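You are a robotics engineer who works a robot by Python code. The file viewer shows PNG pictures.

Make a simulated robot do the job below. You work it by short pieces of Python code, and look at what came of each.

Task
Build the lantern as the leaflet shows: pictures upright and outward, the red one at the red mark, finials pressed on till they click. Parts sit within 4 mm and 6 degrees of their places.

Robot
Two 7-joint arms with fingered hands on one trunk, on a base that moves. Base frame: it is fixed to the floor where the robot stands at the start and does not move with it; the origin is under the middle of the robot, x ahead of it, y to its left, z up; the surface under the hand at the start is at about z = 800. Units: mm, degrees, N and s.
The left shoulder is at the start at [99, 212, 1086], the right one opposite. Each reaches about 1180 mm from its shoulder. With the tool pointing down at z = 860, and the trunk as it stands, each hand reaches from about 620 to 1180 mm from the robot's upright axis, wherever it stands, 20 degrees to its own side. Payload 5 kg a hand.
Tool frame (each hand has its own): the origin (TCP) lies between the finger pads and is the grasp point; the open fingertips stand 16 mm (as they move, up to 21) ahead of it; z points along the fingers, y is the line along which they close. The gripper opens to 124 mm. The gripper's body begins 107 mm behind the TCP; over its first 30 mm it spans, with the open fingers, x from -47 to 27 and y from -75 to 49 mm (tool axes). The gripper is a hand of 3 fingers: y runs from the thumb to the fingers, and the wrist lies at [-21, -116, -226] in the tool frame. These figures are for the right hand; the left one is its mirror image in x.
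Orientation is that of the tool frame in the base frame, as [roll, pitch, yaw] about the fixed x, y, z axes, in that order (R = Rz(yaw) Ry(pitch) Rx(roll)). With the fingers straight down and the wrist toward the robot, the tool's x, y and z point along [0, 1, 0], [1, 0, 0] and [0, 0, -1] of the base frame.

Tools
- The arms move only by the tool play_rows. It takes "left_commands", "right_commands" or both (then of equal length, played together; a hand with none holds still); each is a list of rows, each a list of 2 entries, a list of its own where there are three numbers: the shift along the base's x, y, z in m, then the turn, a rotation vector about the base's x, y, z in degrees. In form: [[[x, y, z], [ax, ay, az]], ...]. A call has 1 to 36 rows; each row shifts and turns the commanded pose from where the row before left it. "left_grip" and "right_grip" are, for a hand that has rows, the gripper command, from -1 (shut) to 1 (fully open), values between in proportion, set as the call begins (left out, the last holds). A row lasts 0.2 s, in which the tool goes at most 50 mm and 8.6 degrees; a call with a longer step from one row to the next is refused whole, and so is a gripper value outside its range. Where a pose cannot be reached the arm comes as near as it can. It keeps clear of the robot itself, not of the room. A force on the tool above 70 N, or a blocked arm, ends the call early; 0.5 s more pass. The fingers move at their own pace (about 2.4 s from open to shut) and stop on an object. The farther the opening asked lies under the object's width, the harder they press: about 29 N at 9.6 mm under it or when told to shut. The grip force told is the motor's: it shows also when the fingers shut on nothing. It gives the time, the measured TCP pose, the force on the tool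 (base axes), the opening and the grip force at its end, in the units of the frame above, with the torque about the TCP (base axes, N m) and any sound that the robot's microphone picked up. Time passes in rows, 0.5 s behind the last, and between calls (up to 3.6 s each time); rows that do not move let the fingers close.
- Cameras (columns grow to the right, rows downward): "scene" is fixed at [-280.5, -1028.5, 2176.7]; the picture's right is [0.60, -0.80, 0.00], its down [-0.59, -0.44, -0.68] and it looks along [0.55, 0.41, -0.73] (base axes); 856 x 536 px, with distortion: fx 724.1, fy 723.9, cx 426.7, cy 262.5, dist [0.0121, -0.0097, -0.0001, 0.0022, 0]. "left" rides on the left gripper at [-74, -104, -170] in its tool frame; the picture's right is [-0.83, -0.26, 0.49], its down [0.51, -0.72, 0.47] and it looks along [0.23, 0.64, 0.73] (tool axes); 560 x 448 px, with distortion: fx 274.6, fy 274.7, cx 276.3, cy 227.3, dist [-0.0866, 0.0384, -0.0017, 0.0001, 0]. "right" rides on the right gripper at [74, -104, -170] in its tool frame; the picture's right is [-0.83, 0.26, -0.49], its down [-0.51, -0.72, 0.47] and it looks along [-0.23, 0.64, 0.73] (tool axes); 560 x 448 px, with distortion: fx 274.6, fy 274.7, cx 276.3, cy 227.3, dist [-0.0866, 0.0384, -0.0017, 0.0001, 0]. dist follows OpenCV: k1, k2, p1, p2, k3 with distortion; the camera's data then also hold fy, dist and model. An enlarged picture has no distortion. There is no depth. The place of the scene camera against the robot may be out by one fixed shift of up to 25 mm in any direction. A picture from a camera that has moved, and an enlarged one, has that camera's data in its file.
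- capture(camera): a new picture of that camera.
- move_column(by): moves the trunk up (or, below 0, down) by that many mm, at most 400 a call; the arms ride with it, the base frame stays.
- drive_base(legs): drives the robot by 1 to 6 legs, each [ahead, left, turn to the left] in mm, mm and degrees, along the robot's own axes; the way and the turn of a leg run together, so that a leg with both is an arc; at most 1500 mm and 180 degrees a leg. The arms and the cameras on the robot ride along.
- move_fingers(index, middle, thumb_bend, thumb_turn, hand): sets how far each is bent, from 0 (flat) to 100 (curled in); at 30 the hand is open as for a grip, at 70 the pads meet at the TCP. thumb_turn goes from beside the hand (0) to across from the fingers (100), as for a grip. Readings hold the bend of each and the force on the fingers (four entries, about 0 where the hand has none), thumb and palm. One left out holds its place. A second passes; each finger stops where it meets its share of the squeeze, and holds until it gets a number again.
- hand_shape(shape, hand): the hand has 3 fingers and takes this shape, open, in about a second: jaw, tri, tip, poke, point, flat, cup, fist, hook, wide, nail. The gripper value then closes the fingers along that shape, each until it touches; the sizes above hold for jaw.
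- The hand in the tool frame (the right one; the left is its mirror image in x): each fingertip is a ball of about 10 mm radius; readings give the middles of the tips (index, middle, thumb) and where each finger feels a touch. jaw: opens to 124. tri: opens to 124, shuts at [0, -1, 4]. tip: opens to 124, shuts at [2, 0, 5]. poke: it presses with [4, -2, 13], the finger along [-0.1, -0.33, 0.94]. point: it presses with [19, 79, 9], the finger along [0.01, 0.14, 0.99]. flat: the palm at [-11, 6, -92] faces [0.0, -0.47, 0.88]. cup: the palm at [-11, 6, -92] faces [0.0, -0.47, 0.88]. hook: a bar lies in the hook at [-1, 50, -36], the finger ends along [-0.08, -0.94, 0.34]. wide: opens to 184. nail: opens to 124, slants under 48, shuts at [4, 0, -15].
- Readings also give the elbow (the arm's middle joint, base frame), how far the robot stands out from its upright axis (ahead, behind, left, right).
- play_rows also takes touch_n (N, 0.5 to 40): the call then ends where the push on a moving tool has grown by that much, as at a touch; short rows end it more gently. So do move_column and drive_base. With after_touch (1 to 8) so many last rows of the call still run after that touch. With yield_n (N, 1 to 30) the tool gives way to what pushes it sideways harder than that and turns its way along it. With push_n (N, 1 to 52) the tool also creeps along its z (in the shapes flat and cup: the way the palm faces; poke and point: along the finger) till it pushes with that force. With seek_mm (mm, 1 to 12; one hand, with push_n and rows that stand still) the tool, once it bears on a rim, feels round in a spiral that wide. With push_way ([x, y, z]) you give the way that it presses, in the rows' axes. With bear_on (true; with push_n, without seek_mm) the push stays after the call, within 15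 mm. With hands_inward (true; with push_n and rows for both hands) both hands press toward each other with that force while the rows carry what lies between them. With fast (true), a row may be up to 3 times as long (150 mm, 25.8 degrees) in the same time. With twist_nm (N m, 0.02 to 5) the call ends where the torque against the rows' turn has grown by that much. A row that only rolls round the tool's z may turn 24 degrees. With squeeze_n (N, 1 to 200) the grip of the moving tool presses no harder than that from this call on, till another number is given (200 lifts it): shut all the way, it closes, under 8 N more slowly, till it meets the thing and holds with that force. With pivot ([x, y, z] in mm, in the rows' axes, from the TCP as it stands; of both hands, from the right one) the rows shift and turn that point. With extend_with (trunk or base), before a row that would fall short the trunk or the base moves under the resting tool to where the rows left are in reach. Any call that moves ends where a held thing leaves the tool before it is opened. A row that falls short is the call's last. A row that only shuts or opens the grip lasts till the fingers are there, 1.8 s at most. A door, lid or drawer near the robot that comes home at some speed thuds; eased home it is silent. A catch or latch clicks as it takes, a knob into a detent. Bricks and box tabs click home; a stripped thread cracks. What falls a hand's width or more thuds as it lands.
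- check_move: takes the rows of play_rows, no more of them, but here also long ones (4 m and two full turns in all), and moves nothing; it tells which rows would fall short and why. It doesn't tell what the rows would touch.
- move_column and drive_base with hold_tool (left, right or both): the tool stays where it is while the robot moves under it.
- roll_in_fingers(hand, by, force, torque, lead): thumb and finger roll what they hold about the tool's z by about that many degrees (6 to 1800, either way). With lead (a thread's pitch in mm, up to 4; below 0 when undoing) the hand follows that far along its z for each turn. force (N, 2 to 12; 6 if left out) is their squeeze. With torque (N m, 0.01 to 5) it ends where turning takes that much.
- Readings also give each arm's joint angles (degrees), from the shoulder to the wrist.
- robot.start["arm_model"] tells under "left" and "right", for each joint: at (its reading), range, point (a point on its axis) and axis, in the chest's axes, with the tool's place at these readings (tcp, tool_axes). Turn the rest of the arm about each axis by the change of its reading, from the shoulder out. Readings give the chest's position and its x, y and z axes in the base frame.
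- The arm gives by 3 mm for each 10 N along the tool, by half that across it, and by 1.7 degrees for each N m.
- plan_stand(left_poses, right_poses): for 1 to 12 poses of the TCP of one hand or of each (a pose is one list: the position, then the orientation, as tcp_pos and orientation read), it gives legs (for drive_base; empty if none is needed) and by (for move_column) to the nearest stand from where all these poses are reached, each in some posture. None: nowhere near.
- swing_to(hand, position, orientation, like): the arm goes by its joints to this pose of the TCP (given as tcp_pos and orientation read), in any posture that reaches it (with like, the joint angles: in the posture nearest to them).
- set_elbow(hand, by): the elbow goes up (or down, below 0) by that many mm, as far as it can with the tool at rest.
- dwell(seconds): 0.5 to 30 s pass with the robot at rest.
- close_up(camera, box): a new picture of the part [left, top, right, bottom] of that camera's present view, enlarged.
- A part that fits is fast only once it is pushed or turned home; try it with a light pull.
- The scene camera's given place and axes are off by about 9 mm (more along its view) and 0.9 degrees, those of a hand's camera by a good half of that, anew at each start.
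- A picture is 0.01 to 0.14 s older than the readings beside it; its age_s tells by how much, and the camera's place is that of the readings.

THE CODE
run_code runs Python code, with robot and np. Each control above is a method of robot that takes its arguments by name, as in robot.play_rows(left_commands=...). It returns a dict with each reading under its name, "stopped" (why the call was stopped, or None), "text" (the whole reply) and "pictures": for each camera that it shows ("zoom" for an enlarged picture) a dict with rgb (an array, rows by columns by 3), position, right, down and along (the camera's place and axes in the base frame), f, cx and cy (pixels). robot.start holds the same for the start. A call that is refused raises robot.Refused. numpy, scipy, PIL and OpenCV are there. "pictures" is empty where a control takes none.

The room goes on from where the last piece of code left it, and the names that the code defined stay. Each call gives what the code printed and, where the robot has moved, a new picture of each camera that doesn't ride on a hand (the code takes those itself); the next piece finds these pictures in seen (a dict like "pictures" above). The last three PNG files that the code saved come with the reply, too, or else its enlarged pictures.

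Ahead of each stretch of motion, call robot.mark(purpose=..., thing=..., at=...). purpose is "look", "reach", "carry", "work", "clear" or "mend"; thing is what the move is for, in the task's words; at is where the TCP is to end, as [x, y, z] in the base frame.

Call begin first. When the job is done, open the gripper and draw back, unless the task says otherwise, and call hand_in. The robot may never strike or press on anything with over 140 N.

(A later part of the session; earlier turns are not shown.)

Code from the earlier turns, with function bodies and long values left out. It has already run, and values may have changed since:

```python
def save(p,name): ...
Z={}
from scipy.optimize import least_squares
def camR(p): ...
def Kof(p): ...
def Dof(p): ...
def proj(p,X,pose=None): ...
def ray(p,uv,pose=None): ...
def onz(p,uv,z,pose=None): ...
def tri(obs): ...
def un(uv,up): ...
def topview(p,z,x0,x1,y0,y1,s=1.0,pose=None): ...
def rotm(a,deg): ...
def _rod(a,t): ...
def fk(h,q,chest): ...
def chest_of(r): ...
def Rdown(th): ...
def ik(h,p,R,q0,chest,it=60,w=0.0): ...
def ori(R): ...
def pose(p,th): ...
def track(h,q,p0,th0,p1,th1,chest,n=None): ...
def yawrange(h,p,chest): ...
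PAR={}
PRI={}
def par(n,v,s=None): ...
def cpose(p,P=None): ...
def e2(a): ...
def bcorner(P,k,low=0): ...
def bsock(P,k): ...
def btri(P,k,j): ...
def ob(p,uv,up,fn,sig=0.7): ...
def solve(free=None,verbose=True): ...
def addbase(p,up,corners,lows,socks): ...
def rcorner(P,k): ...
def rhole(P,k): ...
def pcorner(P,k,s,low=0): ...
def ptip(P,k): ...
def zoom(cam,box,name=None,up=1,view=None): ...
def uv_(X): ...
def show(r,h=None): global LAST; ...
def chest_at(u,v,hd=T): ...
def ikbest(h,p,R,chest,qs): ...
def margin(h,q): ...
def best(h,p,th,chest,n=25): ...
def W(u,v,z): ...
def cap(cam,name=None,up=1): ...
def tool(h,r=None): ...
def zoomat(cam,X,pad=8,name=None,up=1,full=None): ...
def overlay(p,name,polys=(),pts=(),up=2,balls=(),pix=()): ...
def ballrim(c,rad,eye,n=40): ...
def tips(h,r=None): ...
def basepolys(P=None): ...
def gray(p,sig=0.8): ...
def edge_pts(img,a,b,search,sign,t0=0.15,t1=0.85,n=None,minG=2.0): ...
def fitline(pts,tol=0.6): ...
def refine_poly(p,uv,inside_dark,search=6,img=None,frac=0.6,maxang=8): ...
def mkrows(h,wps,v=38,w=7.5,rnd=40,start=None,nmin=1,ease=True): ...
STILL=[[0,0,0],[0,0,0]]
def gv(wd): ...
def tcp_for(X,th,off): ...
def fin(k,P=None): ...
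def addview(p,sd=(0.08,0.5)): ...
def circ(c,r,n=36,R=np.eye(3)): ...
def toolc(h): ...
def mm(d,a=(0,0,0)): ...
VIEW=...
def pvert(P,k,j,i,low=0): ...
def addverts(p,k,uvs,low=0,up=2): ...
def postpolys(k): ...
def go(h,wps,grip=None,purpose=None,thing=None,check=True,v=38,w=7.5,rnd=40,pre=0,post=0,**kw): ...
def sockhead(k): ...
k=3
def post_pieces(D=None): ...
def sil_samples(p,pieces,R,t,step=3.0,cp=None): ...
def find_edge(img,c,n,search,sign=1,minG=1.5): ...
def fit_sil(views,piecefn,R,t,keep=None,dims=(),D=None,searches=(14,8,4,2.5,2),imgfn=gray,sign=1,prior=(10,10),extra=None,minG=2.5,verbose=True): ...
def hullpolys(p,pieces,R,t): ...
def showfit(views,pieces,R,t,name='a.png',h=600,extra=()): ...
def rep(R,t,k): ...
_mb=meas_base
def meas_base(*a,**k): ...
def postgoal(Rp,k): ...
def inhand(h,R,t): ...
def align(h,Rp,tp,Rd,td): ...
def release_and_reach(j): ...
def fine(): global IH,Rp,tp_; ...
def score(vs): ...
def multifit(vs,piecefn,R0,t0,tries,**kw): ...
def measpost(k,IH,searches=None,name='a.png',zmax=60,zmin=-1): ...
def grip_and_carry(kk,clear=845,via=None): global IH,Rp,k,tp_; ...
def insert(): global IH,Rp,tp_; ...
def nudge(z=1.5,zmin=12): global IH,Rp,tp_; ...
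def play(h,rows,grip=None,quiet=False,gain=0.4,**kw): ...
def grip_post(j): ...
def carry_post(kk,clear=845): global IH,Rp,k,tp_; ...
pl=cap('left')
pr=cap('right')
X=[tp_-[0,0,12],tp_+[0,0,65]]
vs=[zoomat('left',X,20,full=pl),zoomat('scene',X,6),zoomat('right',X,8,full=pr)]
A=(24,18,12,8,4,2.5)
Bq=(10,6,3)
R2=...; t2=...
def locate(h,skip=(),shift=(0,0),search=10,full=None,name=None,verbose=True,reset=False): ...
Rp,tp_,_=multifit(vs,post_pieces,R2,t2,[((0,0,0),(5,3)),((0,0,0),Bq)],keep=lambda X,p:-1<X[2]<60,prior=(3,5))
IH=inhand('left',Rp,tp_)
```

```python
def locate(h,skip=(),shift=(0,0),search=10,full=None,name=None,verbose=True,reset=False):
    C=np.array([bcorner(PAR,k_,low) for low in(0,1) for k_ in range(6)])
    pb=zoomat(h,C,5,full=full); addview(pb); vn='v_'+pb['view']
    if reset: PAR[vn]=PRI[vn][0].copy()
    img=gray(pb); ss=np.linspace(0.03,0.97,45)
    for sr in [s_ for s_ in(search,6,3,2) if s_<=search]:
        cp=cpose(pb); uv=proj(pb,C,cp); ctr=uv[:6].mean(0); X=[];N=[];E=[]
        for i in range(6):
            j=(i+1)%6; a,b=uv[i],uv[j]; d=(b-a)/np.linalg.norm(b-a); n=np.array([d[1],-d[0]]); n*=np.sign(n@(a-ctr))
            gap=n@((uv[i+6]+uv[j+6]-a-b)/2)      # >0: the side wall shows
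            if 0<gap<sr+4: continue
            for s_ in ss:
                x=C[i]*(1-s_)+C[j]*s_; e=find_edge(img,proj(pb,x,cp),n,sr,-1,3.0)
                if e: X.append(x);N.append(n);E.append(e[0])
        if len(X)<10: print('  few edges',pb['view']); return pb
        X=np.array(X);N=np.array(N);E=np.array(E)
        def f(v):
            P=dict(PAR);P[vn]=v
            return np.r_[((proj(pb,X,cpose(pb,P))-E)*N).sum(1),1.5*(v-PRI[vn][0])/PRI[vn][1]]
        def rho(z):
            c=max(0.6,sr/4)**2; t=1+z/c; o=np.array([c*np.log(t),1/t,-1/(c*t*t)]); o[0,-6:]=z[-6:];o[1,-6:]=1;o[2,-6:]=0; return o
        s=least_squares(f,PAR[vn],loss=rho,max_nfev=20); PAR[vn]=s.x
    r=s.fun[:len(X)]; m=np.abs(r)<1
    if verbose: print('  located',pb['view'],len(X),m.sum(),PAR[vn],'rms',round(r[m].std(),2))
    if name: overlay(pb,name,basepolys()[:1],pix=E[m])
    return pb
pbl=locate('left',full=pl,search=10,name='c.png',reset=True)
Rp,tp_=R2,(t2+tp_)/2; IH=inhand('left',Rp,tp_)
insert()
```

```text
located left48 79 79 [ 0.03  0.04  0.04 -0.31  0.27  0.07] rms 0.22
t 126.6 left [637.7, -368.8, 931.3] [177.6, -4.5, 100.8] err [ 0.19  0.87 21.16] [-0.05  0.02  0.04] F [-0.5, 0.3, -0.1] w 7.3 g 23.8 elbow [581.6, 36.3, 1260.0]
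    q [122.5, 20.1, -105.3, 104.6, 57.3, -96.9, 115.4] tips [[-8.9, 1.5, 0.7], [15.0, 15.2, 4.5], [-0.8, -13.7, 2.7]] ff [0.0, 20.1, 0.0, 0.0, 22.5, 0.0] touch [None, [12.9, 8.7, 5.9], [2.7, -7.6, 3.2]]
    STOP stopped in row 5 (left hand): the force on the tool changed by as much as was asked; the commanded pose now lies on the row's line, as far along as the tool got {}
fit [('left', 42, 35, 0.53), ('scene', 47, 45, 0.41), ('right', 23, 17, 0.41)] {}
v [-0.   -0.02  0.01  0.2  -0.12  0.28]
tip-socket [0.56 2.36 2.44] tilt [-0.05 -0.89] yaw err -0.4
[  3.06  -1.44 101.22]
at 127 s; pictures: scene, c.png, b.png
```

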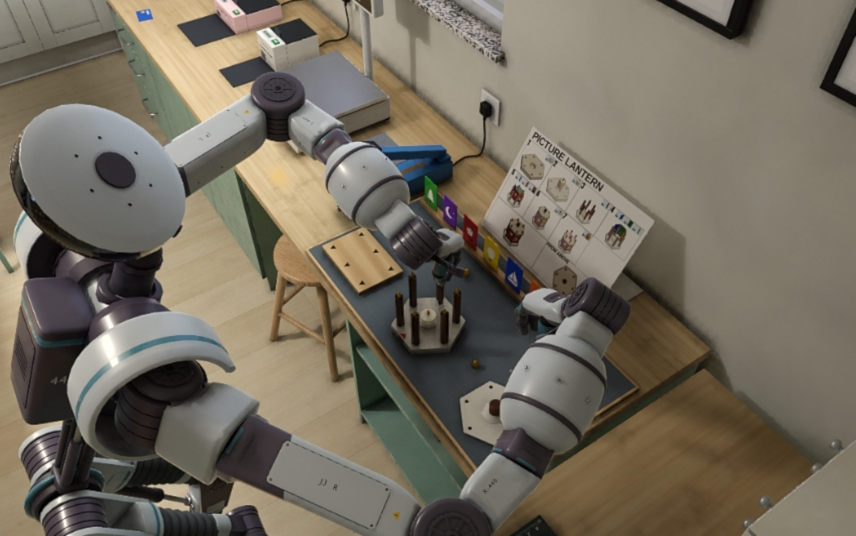

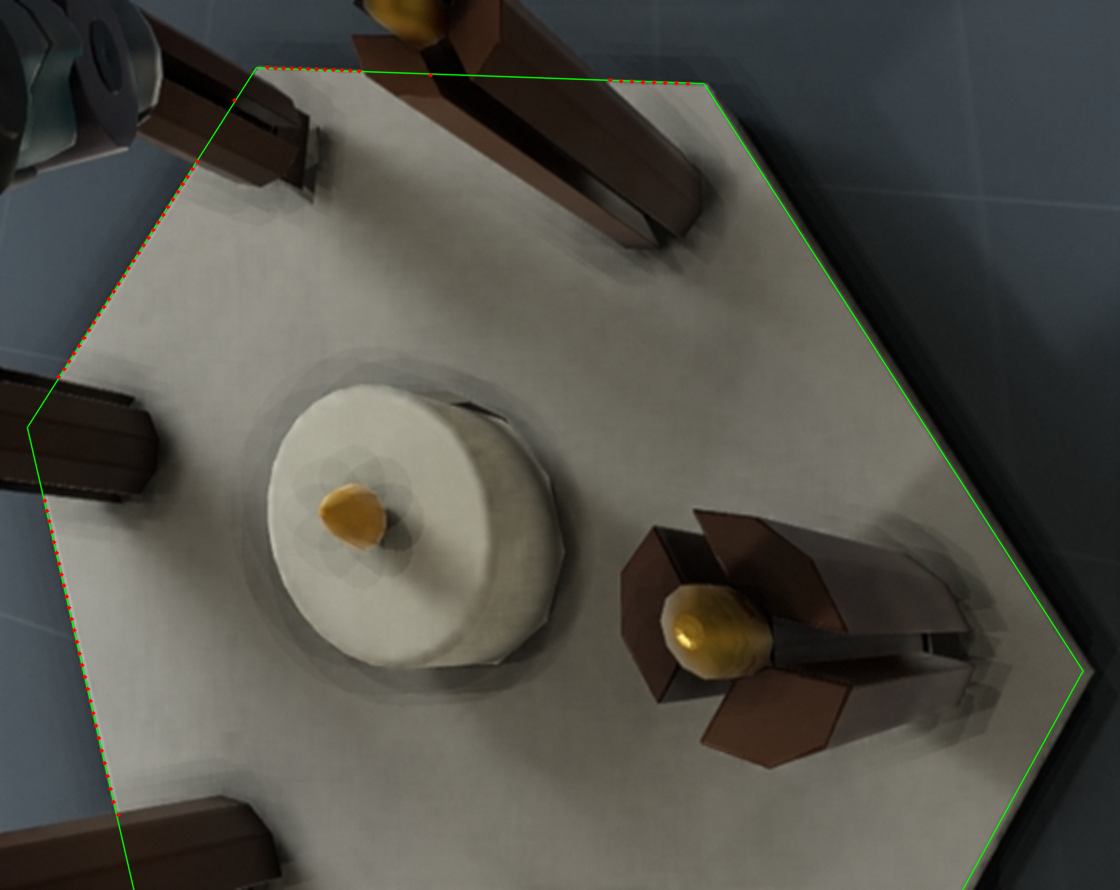

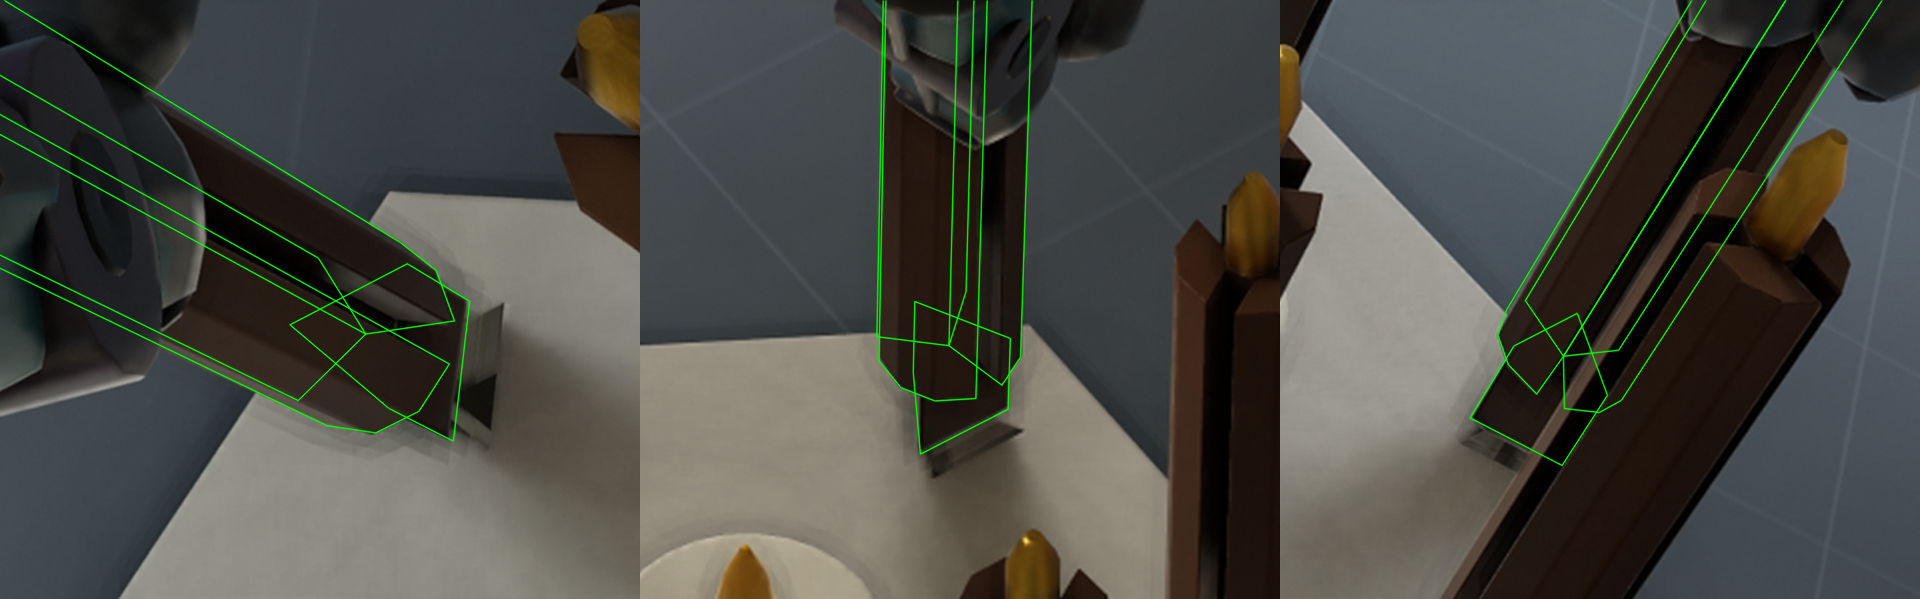

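```python
d=tp_-bsock(PAR,k)
robot.mark(purpose='carry',thing='post',at=(tool('left')[1]-d-[0,0,14]).tolist())
r=play('left',[mm([-d[0]/2,-d[1]/2,0]),mm([-d[0]/2,-d[1]/2,-0.3]),mm([0,0,-1]),mm([0,0,-1.5]),mm([0,0,-2])]+[mm([0,0,-3])]*6,touch_n=4)
Rp,tp_,IH=measpost(k,IH,zmin=10,name='b.png'); print(IH[1])
```

```text
t 128.2 left [636.3, -373.0, 931.2] [177.6, -4.5, 100.8] err [-0.73 -1.32 22.7 ] [-0.05  0.02  0.04] F [-0.6, 0.4, 1.0] w 6.7 g 24.1 elbow [585.3, 32.1, 1261.9]
    q [122.3, 19.8, -105.1, 104.2, 57.3, -97.1, 115.3] tips [[-8.9, -1.3, 0.2], [15.0, 15.2, 4.5], [-0.6, -16.3, 3.1]] ff [0.0, 19.1, 0.0, 0.0, 21.1, 0.0] touch [None, [12.9, 8.8, 5.0], [2.2, -8.4, 3.1]]
    STOP stopped in row 5 (left hand): the force on the tool changed by as much as was asked; the commanded pose now lies on the row's line, as far along as the tool got {}
fit [('left', 54, 41, 0.38), ('scene', 49, 34, 0.34), ('right', 22, 22, 0.32)] {}
v [ 0.05  0.03  0.05 -0.32  0.4   0.13]
tip-socket [1.78 1.26 2.09] tilt [-2.34 -2.39] yaw err -10.7
[  4.6    2.41 101.61]
at 128 s; pictures: scene, b.png
```

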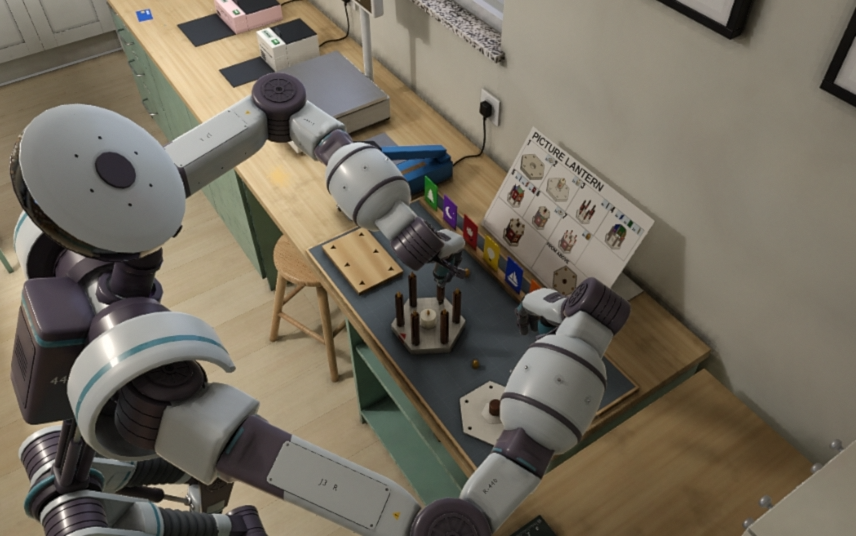

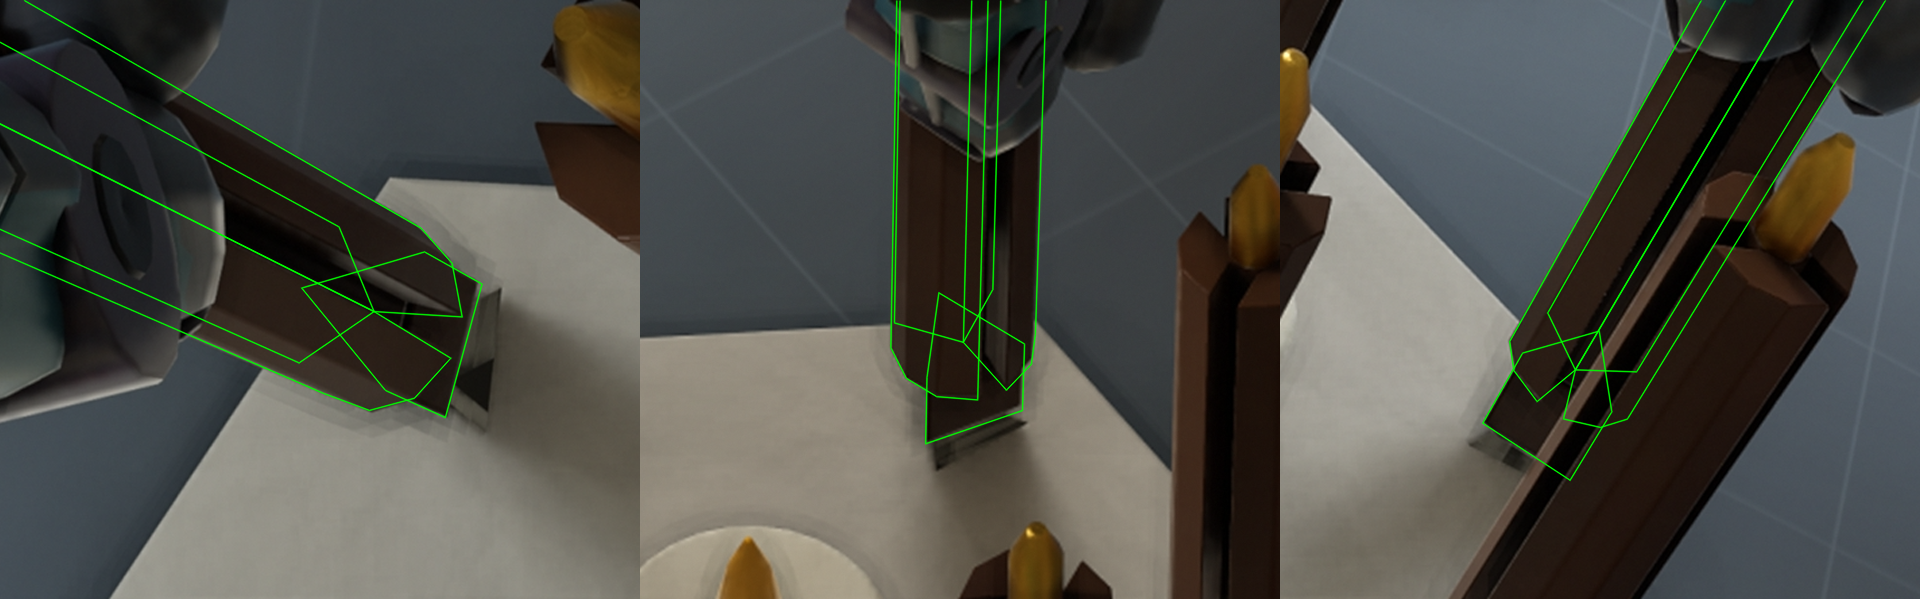

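```python
nudge(2.8,zmin=10)
```

```text
t 129.5 left [641.4, -367.4, 932.1] [-179.5, -2.7, 111.3] err [ 0.56  1.68 -0.38] [0.   0.19 0.02] F [-0.3, -0.8, -1.3] w 6.7 g 24.3 elbow [583.7, 34.0, 1248.6]
    q [120.5, 19.8, -102.1, 101.3, 61.1, -100.7, 122.0] tips [[-8.9, -1.3, 0.2], [15.0, 15.2, 4.5], [-0.6, -16.3, 3.1]] ff [0.1, 18.8, 0.1, 0.0, 20.8, 0.1] touch [None, [12.3, 8.7, 5.4], [3.6, -9.3, 2.5]]
fit [('left', 45, 41, 0.4), ('scene', 42, 41, 0.24), ('right', 24, 19, 0.24)] {}
v [ 0.05  0.03  0.08 -0.2   0.    0.39]
tip-socket [0.78 0.47 2.75] tilt [0.05 0.08] yaw err 0.8
[  3.02   1.8  101.5 ]
at 130 s; pictures: scene, a.png
```

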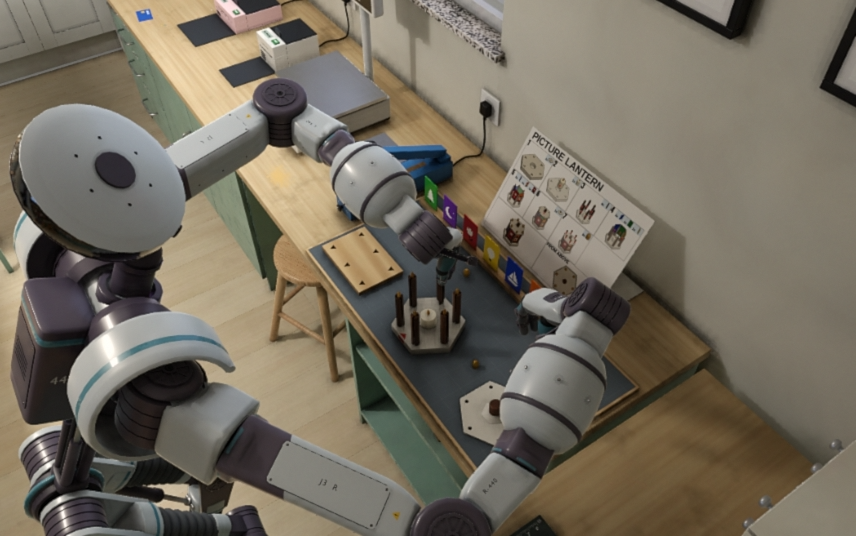

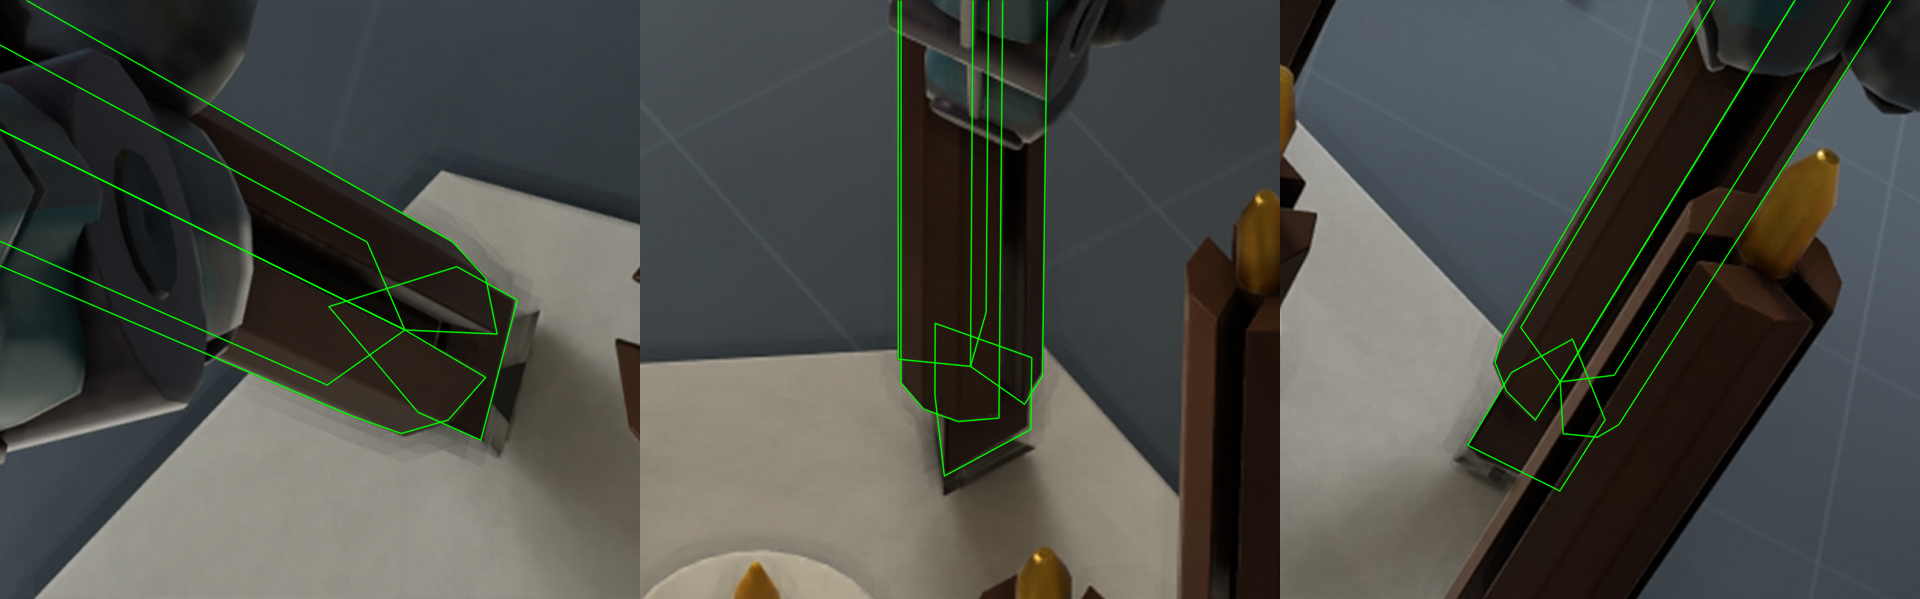

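```python
d=tp_-bsock(PAR,k)
robot.mark(purpose='carry',thing='post',at=(tool('left')[1]-d-[0,0,14]).tolist())
r=play('left',[mm([-d[0],-d[1]-0.3,-0.5],[0,0,-0.5]),mm([0,0,-0.8]),mm([0,0,-1]),mm([0,0,-1]),mm([0,0,-1.5]),mm([0,0,-2])]+[mm([0,0,-3])]*5,touch_n=2.5)
Rp,tp_,IH=measpost(k,IH,zmin=10,name='b.png'); print(IH[1])
```

```text
t 131.4 left [641.5, -369.5, 928.2] [-179.4, -2.6, 110.5] err [ 1.22 -0.33 17.67] [-0.13  0.17 -0.28] F [-0.1, -0.3, 0.0] w 6.7 g 23.9 elbow [583.3, 29.5, 1244.3]
    q [120.1, 19.7, -102.2, 101.5, 60.5, -100.3, 121.7] tips [[-9.3, -2.3, 1.1], [17.2, 13.8, 5.1], [1.0, -14.6, 3.0]] ff [0.0, 17.3, 0.1, 0.1, 19.6, 0.1] touch [None, [14.8, 7.7, 4.5], [3.1, -7.9, 2.3]]
    STOP stopped in row 7 (left hand): the force on the tool changed by as much as was asked; the commanded pose now lies on the row's line, as far along as the tool got {}
fit [('left', 53, 49, 0.41), ('scene', 46, 41, 0.34), ('right', 18, 18, 0.35)] {}
v [ 0.11  0.12  0.08 -0.9   0.83  0.  ]
tip-socket [ 0.02 -0.65 -1.75] tilt [-0.65  0.25] yaw err 0.2
[  2.94   2.08 101.73]
at 131 s; pictures: scene, b.png
```

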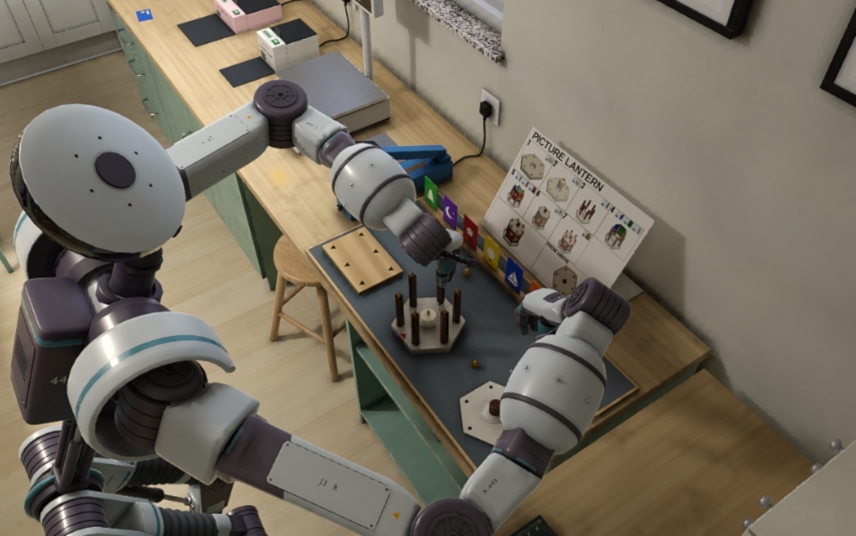

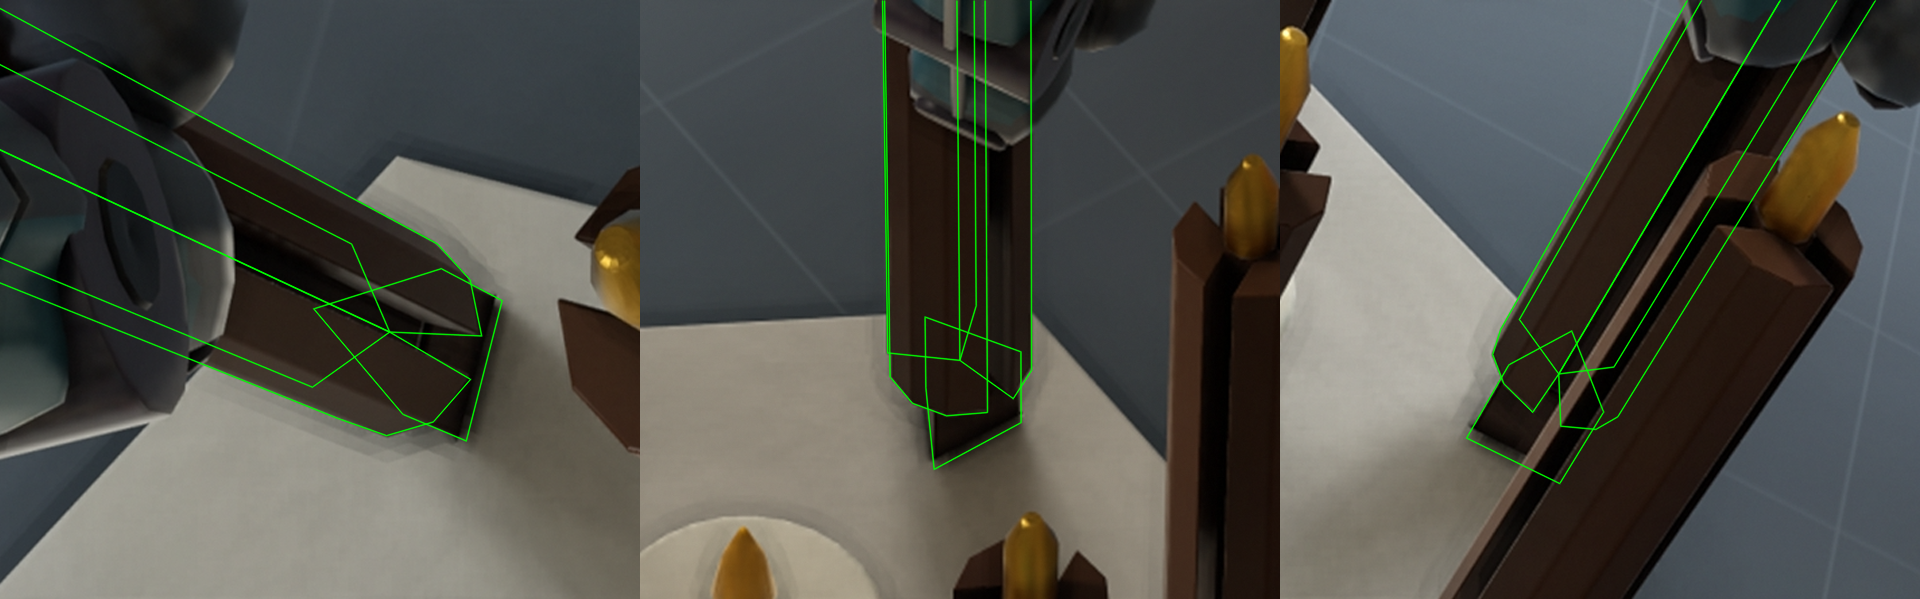

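```python
r=play('left',[mm([0.6,0.2,-1.5])]+[mm([0,0,-2.5])]*7,touch_n=6)
Rp,tp_,IH=measpost(k,IH,zmin=14,name='b.png'); print(IH[1])
```

```text
t 132.6 left [642.3, -369.8, 927.6] [-179.4, -2.6, 110.5] err [ 0.93 -0.7  18.4 ] [-0.13  0.17 -0.28] F [0.5, -1.2, -0.6] w 6.7 g 23.9 elbow [585.3, 30.0, 1244.5]
    q [119.9, 19.8, -102.1, 101.4, 60.3, -100.3, 121.6] tips [[-9.3, -2.3, 1.1], [17.2, 13.8, 5.1], [0.7, -16.1, 3.6]] ff [0.0, 17.5, 0.0, 0.0, 20.2, 0.1] touch [None, [15.7, 7.3, 4.3], [3.3, -8.3, 2.7]]
    STOP stopped in row 3 (left hand): the force on the tool changed by as much as was asked; the commanded pose now lies on the row's line, as far along as the tool got {}
fit [('left', 53, 44, 0.32), ('scene', 42, 36, 0.4), ('right', 16, 15, 0.48)] {}
v [ 0.02 -0.07 -0.04  0.59  0.35 -0.22]
tip-socket [-0.18 -0.64 -2.75] tilt [-0.03  0.57] yaw err -1.0
[  5.48  -0.85 102.07]
at 133 s; pictures: scene, b.png
```

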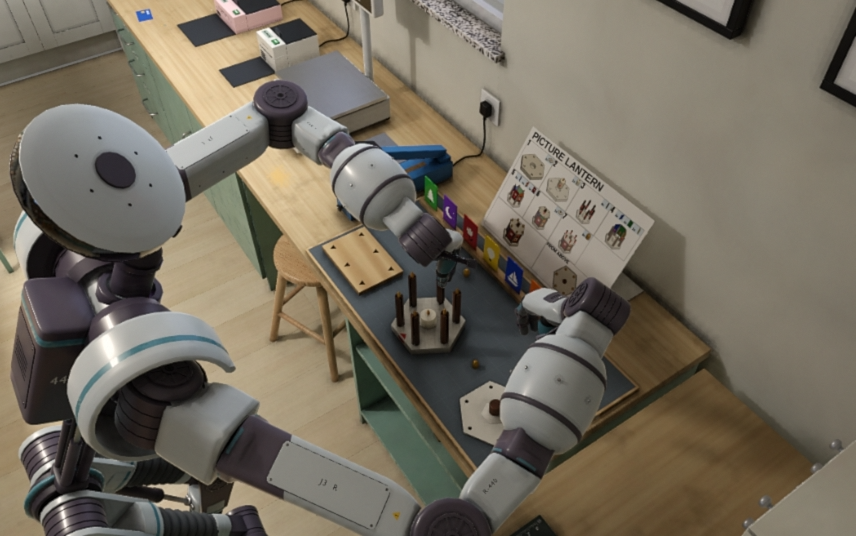

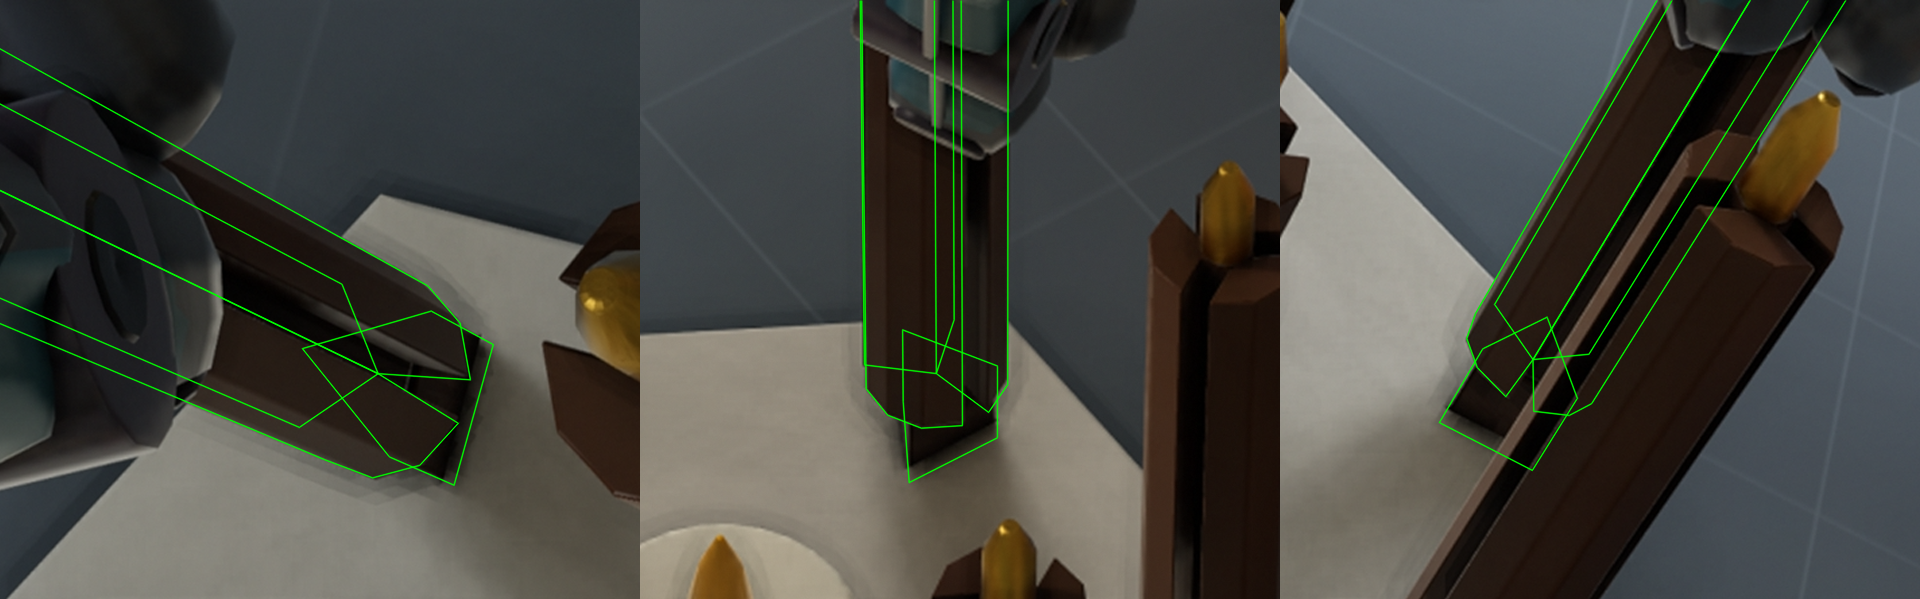

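```python
robot.mark(purpose='work',thing='post',at=(tool('left')[1]+[0,0.6,-12]).tolist())
r=play('left',[mm([0.1,0.9,0],[0,0,1.5]),STILL,mm([0,0,0],[0,0,1.0]),STILL,mm([0,0,0],[0,0,-1.5]),STILL,STILL,STILL],push_n=5,push_way=[0,0,-1])
Rp,tp_,IH=measpost(k,IH,zmin=14,name='b.png'); print(IH[1])
```

```text
t 134.6 left [641.3, -367.8, 926.6] [-179.9, -2.3, 111.9] err [-0.54  0.68 -1.  ] [-0.22 -0.4   0.09] F [-0.22, -0.58, 4.48] w 6.6 g 23.7 elbow [583.3, 32.1, 1242.0]
    q [119.5, 19.6, -102.0, 101.3, 60.1, -101.2, 122.9] tips [[-9.3, -2.3, 1.1], [16.7, 14.0, 3.9], [0.7, -16.1, 3.6]] ff [0.1, 17.5, 0.0, 0.0, 20.2, 0.0] touch [None, [15.1, 8.7, 3.8], [2.7, -9.1, 2.7]]
fit [('left', 54, 45, 0.36), ('scene', 43, 40, 0.37), ('right', 19, 15, 0.38)] {}
v [-0.07  0.04 -0.01 -0.3  -0.26 -0.52]
tip-socket [-0.4   1.6  -3.63] tilt [-0.34 -0.49] yaw err -0.7
[  6.41   1.03 101.32]
at 135 s; pictures: scene, b.png
```

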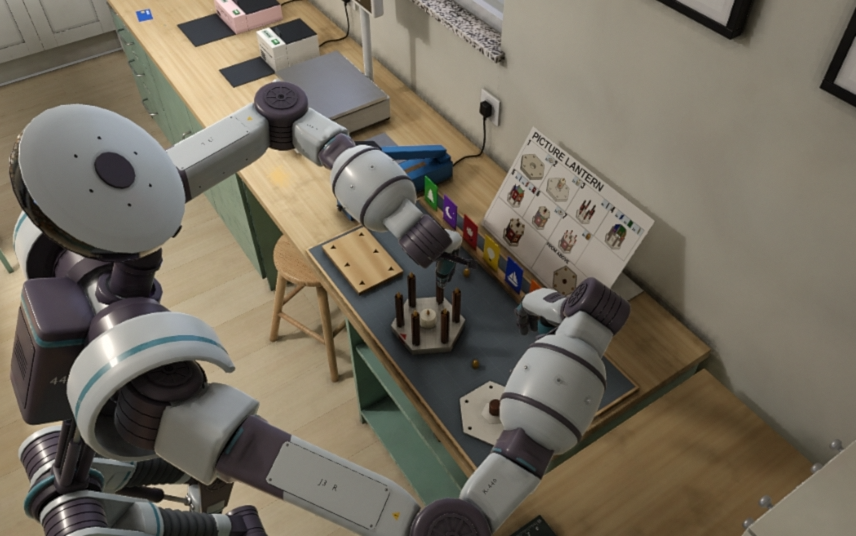

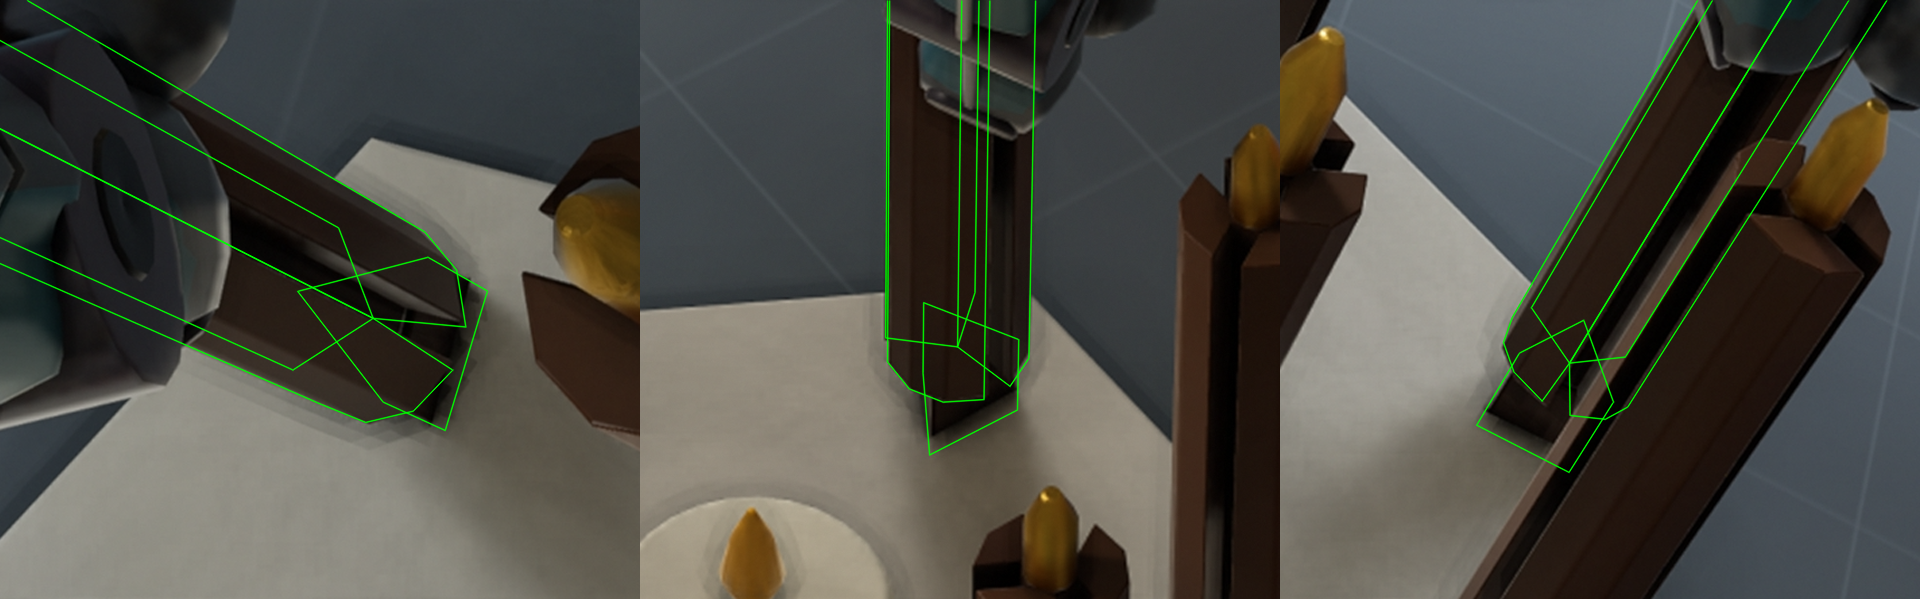

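```python
def trackbase(views=None,search=10,name=None,apply=True):
    C0=np.array([bcorner(PAR,k_,low) for low in(0,1) for k_ in range(6)])
    views=views or [zoomat('scene',C0,5)]; b=PAR['base'].copy(); ss=np.linspace(0.03,0.97,45)
    def corners(x): P=dict(PAR); P['base']=np.array([x[0],x[1],b[2],x[2]]); return np.array([bcorner(P,k_,low) for low in(0,1) for k_ in range(6)])
    x=b[[0,1,3]].copy()
    for sr in [s_ for s_ in(search,6,3,2) if s_<=search]:
        C=corners(x); data=[]
        for pb in views:
            cp=cpose(pb); uv=proj(pb,C,cp); ctr=uv[:6].mean(0); rec=[]
            for i in range(6):
                j=(i+1)%6; a,bb=uv[i],uv[j]; d=(bb-a)/np.linalg.norm(bb-a); n=np.array([d[1],-d[0]]); n*=np.sign(n@(a-ctr))
                gap=n@((uv[i+6]+uv[j+6]-a-bb)/2)
                if 0<gap<sr+4: continue
                for s_ in ss:
                    e=find_edge(gray(pb),proj(pb,C[i]*(1-s_)+C[j]*s_,cp),n,sr,-1,3.0)
                    if e: rec.append((i,j,s_,*n,*e[0]))
            data.append((pb,cp,np.array(rec)))
        def f(x):
            C=corners(x); return np.concatenate([((proj(pb,C[r[:,0].astype(int)]*(1-r[:,2:3])+C[r[:,1].astype(int)]*r[:,2:3],cp)-r[:,5:7])*r[:,3:5]).sum(1) for pb,cp,r in data])
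        s=least_squares(f,x,loss='cauchy',f_scale=max(0.6,sr/4)); x=s.x
    m=np.abs(s.fun)<1; print('base moved by',x-b[[0,1,3]],'now',x,len(m),m.sum(),round(s.fun[m].std(),2))
    if apply: PAR['base']=np.array([x[0],x[1],b[2],x[2]])
    if name: overlay(views[0],name,basepolys()[:1],up=1.5)
BASE0=PAR['base'].copy()
print('old picture:'); trackbase([zs_ for zs_ in [Z['base']]],apply=False)
trackbase(name='a.png')
zz=zoomat('scene',[bsock(PAR,0),bsock(PAR,0)+[0,0,160]],15,'b.png',1.5)
pl=cap('left','c.png',2)
```

```text
old picture:
base moved by [-0.02  0.06 -0.01] now [ 573.27 -371.82  -19.59] 229 224 0.13
base moved by [0.27 0.57 1.53] now [ 573.56 -371.31  -18.05] 213 206 0.18
at 135 s; pictures: a.png, b.png, c.png
```

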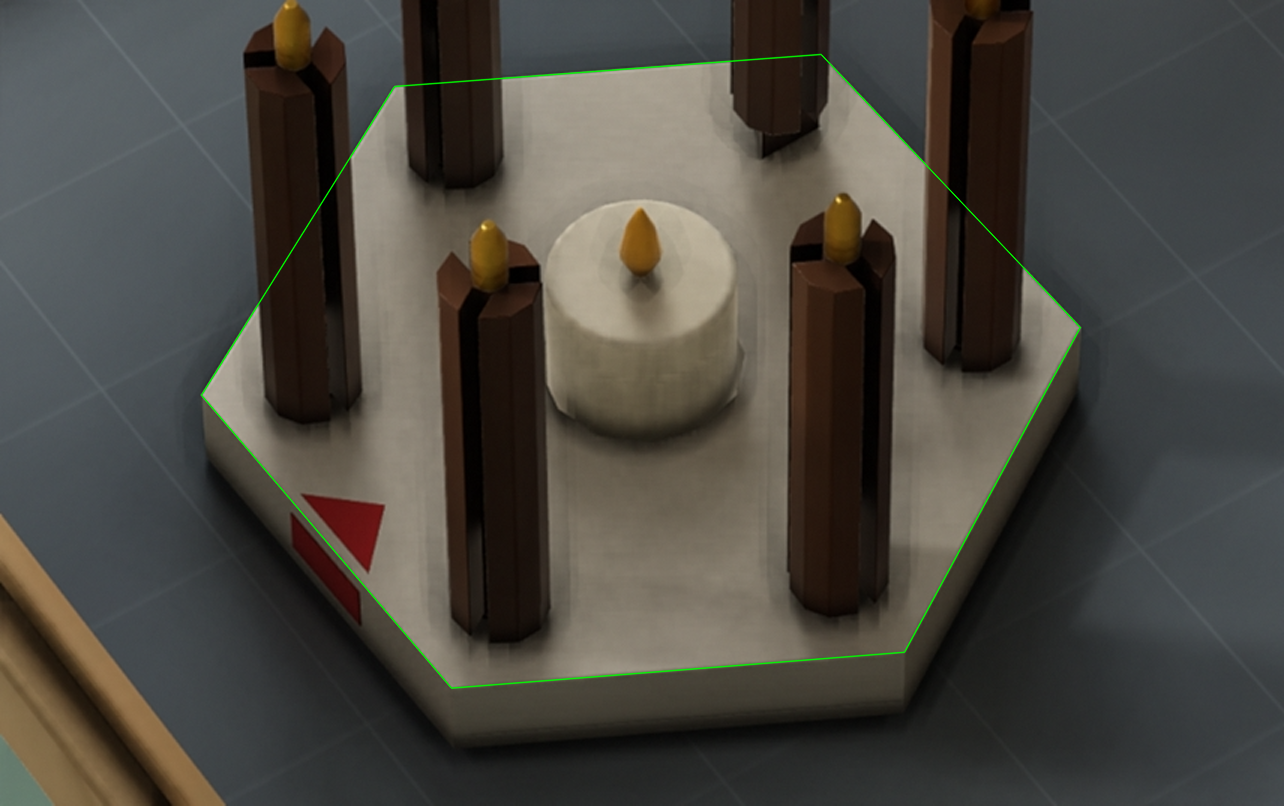

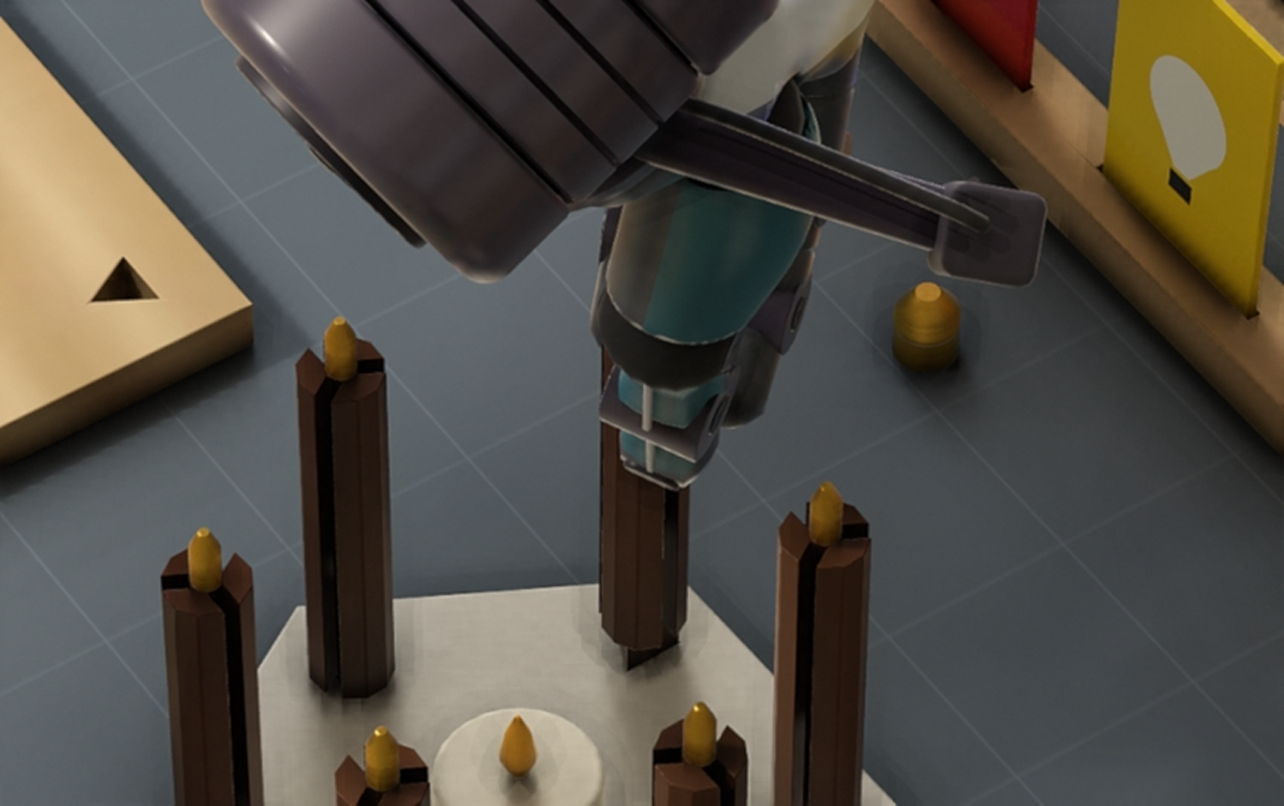

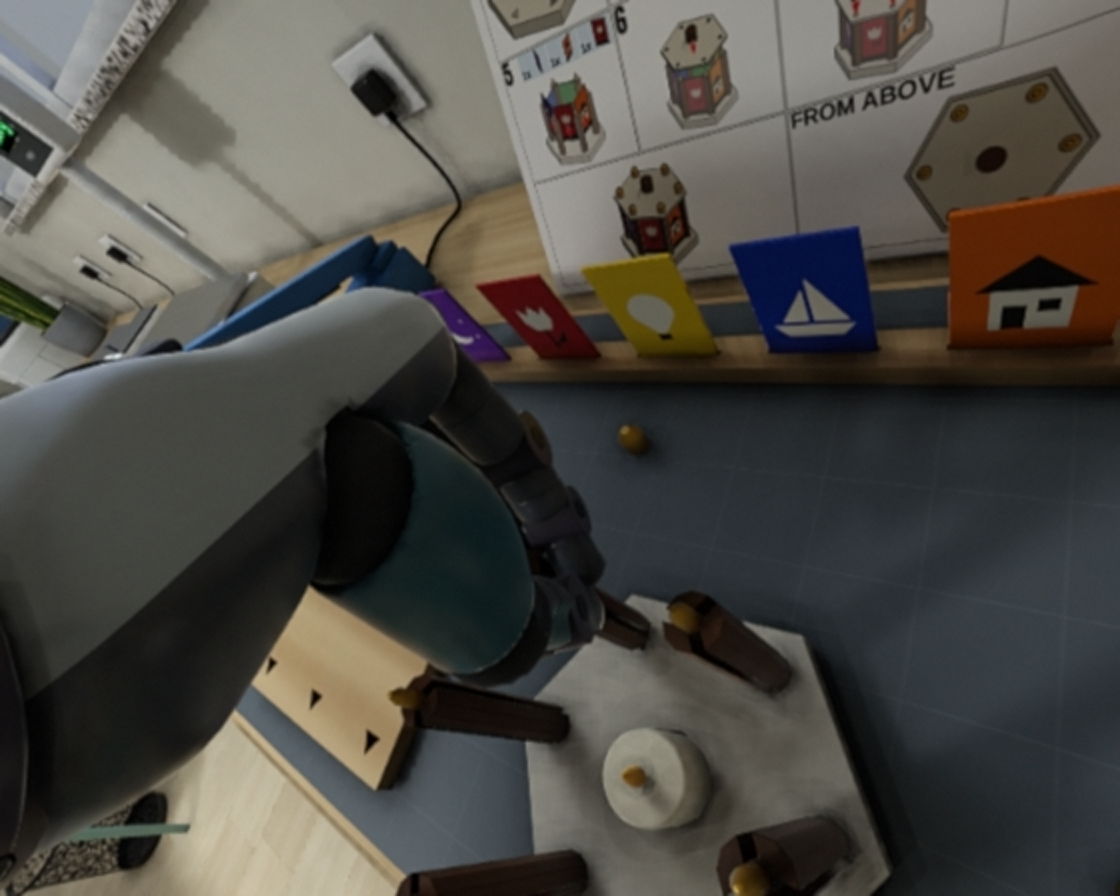

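```python
for n in [n for n in PAR if n.endswith(str(VIEW)) and n.startswith('v_')]: del PAR[n]
Rp,tp_,IH=measpost(k,IH,zmin=4.5,name='b.png'); print(IH[1]); print(PAR['v_right'+str(VIEW)])
```

```text
fit [('left', 59, 52, 0.4), ('scene', 51, 47, 0.33), ('right', 33, 32, 0.27)] {}
v [-0.05  0.03  0.01 -0.14 -0.48 -0.13]
tip-socket [ 0.42  0.15 -4.34] tilt [-0.69 -1.14] yaw err -0.2
[  7.05   1.92 102.49]
[-0.02  0.04  0.04 -0.28  0.17  0.66]
at 135 s; pictures: b.png
```

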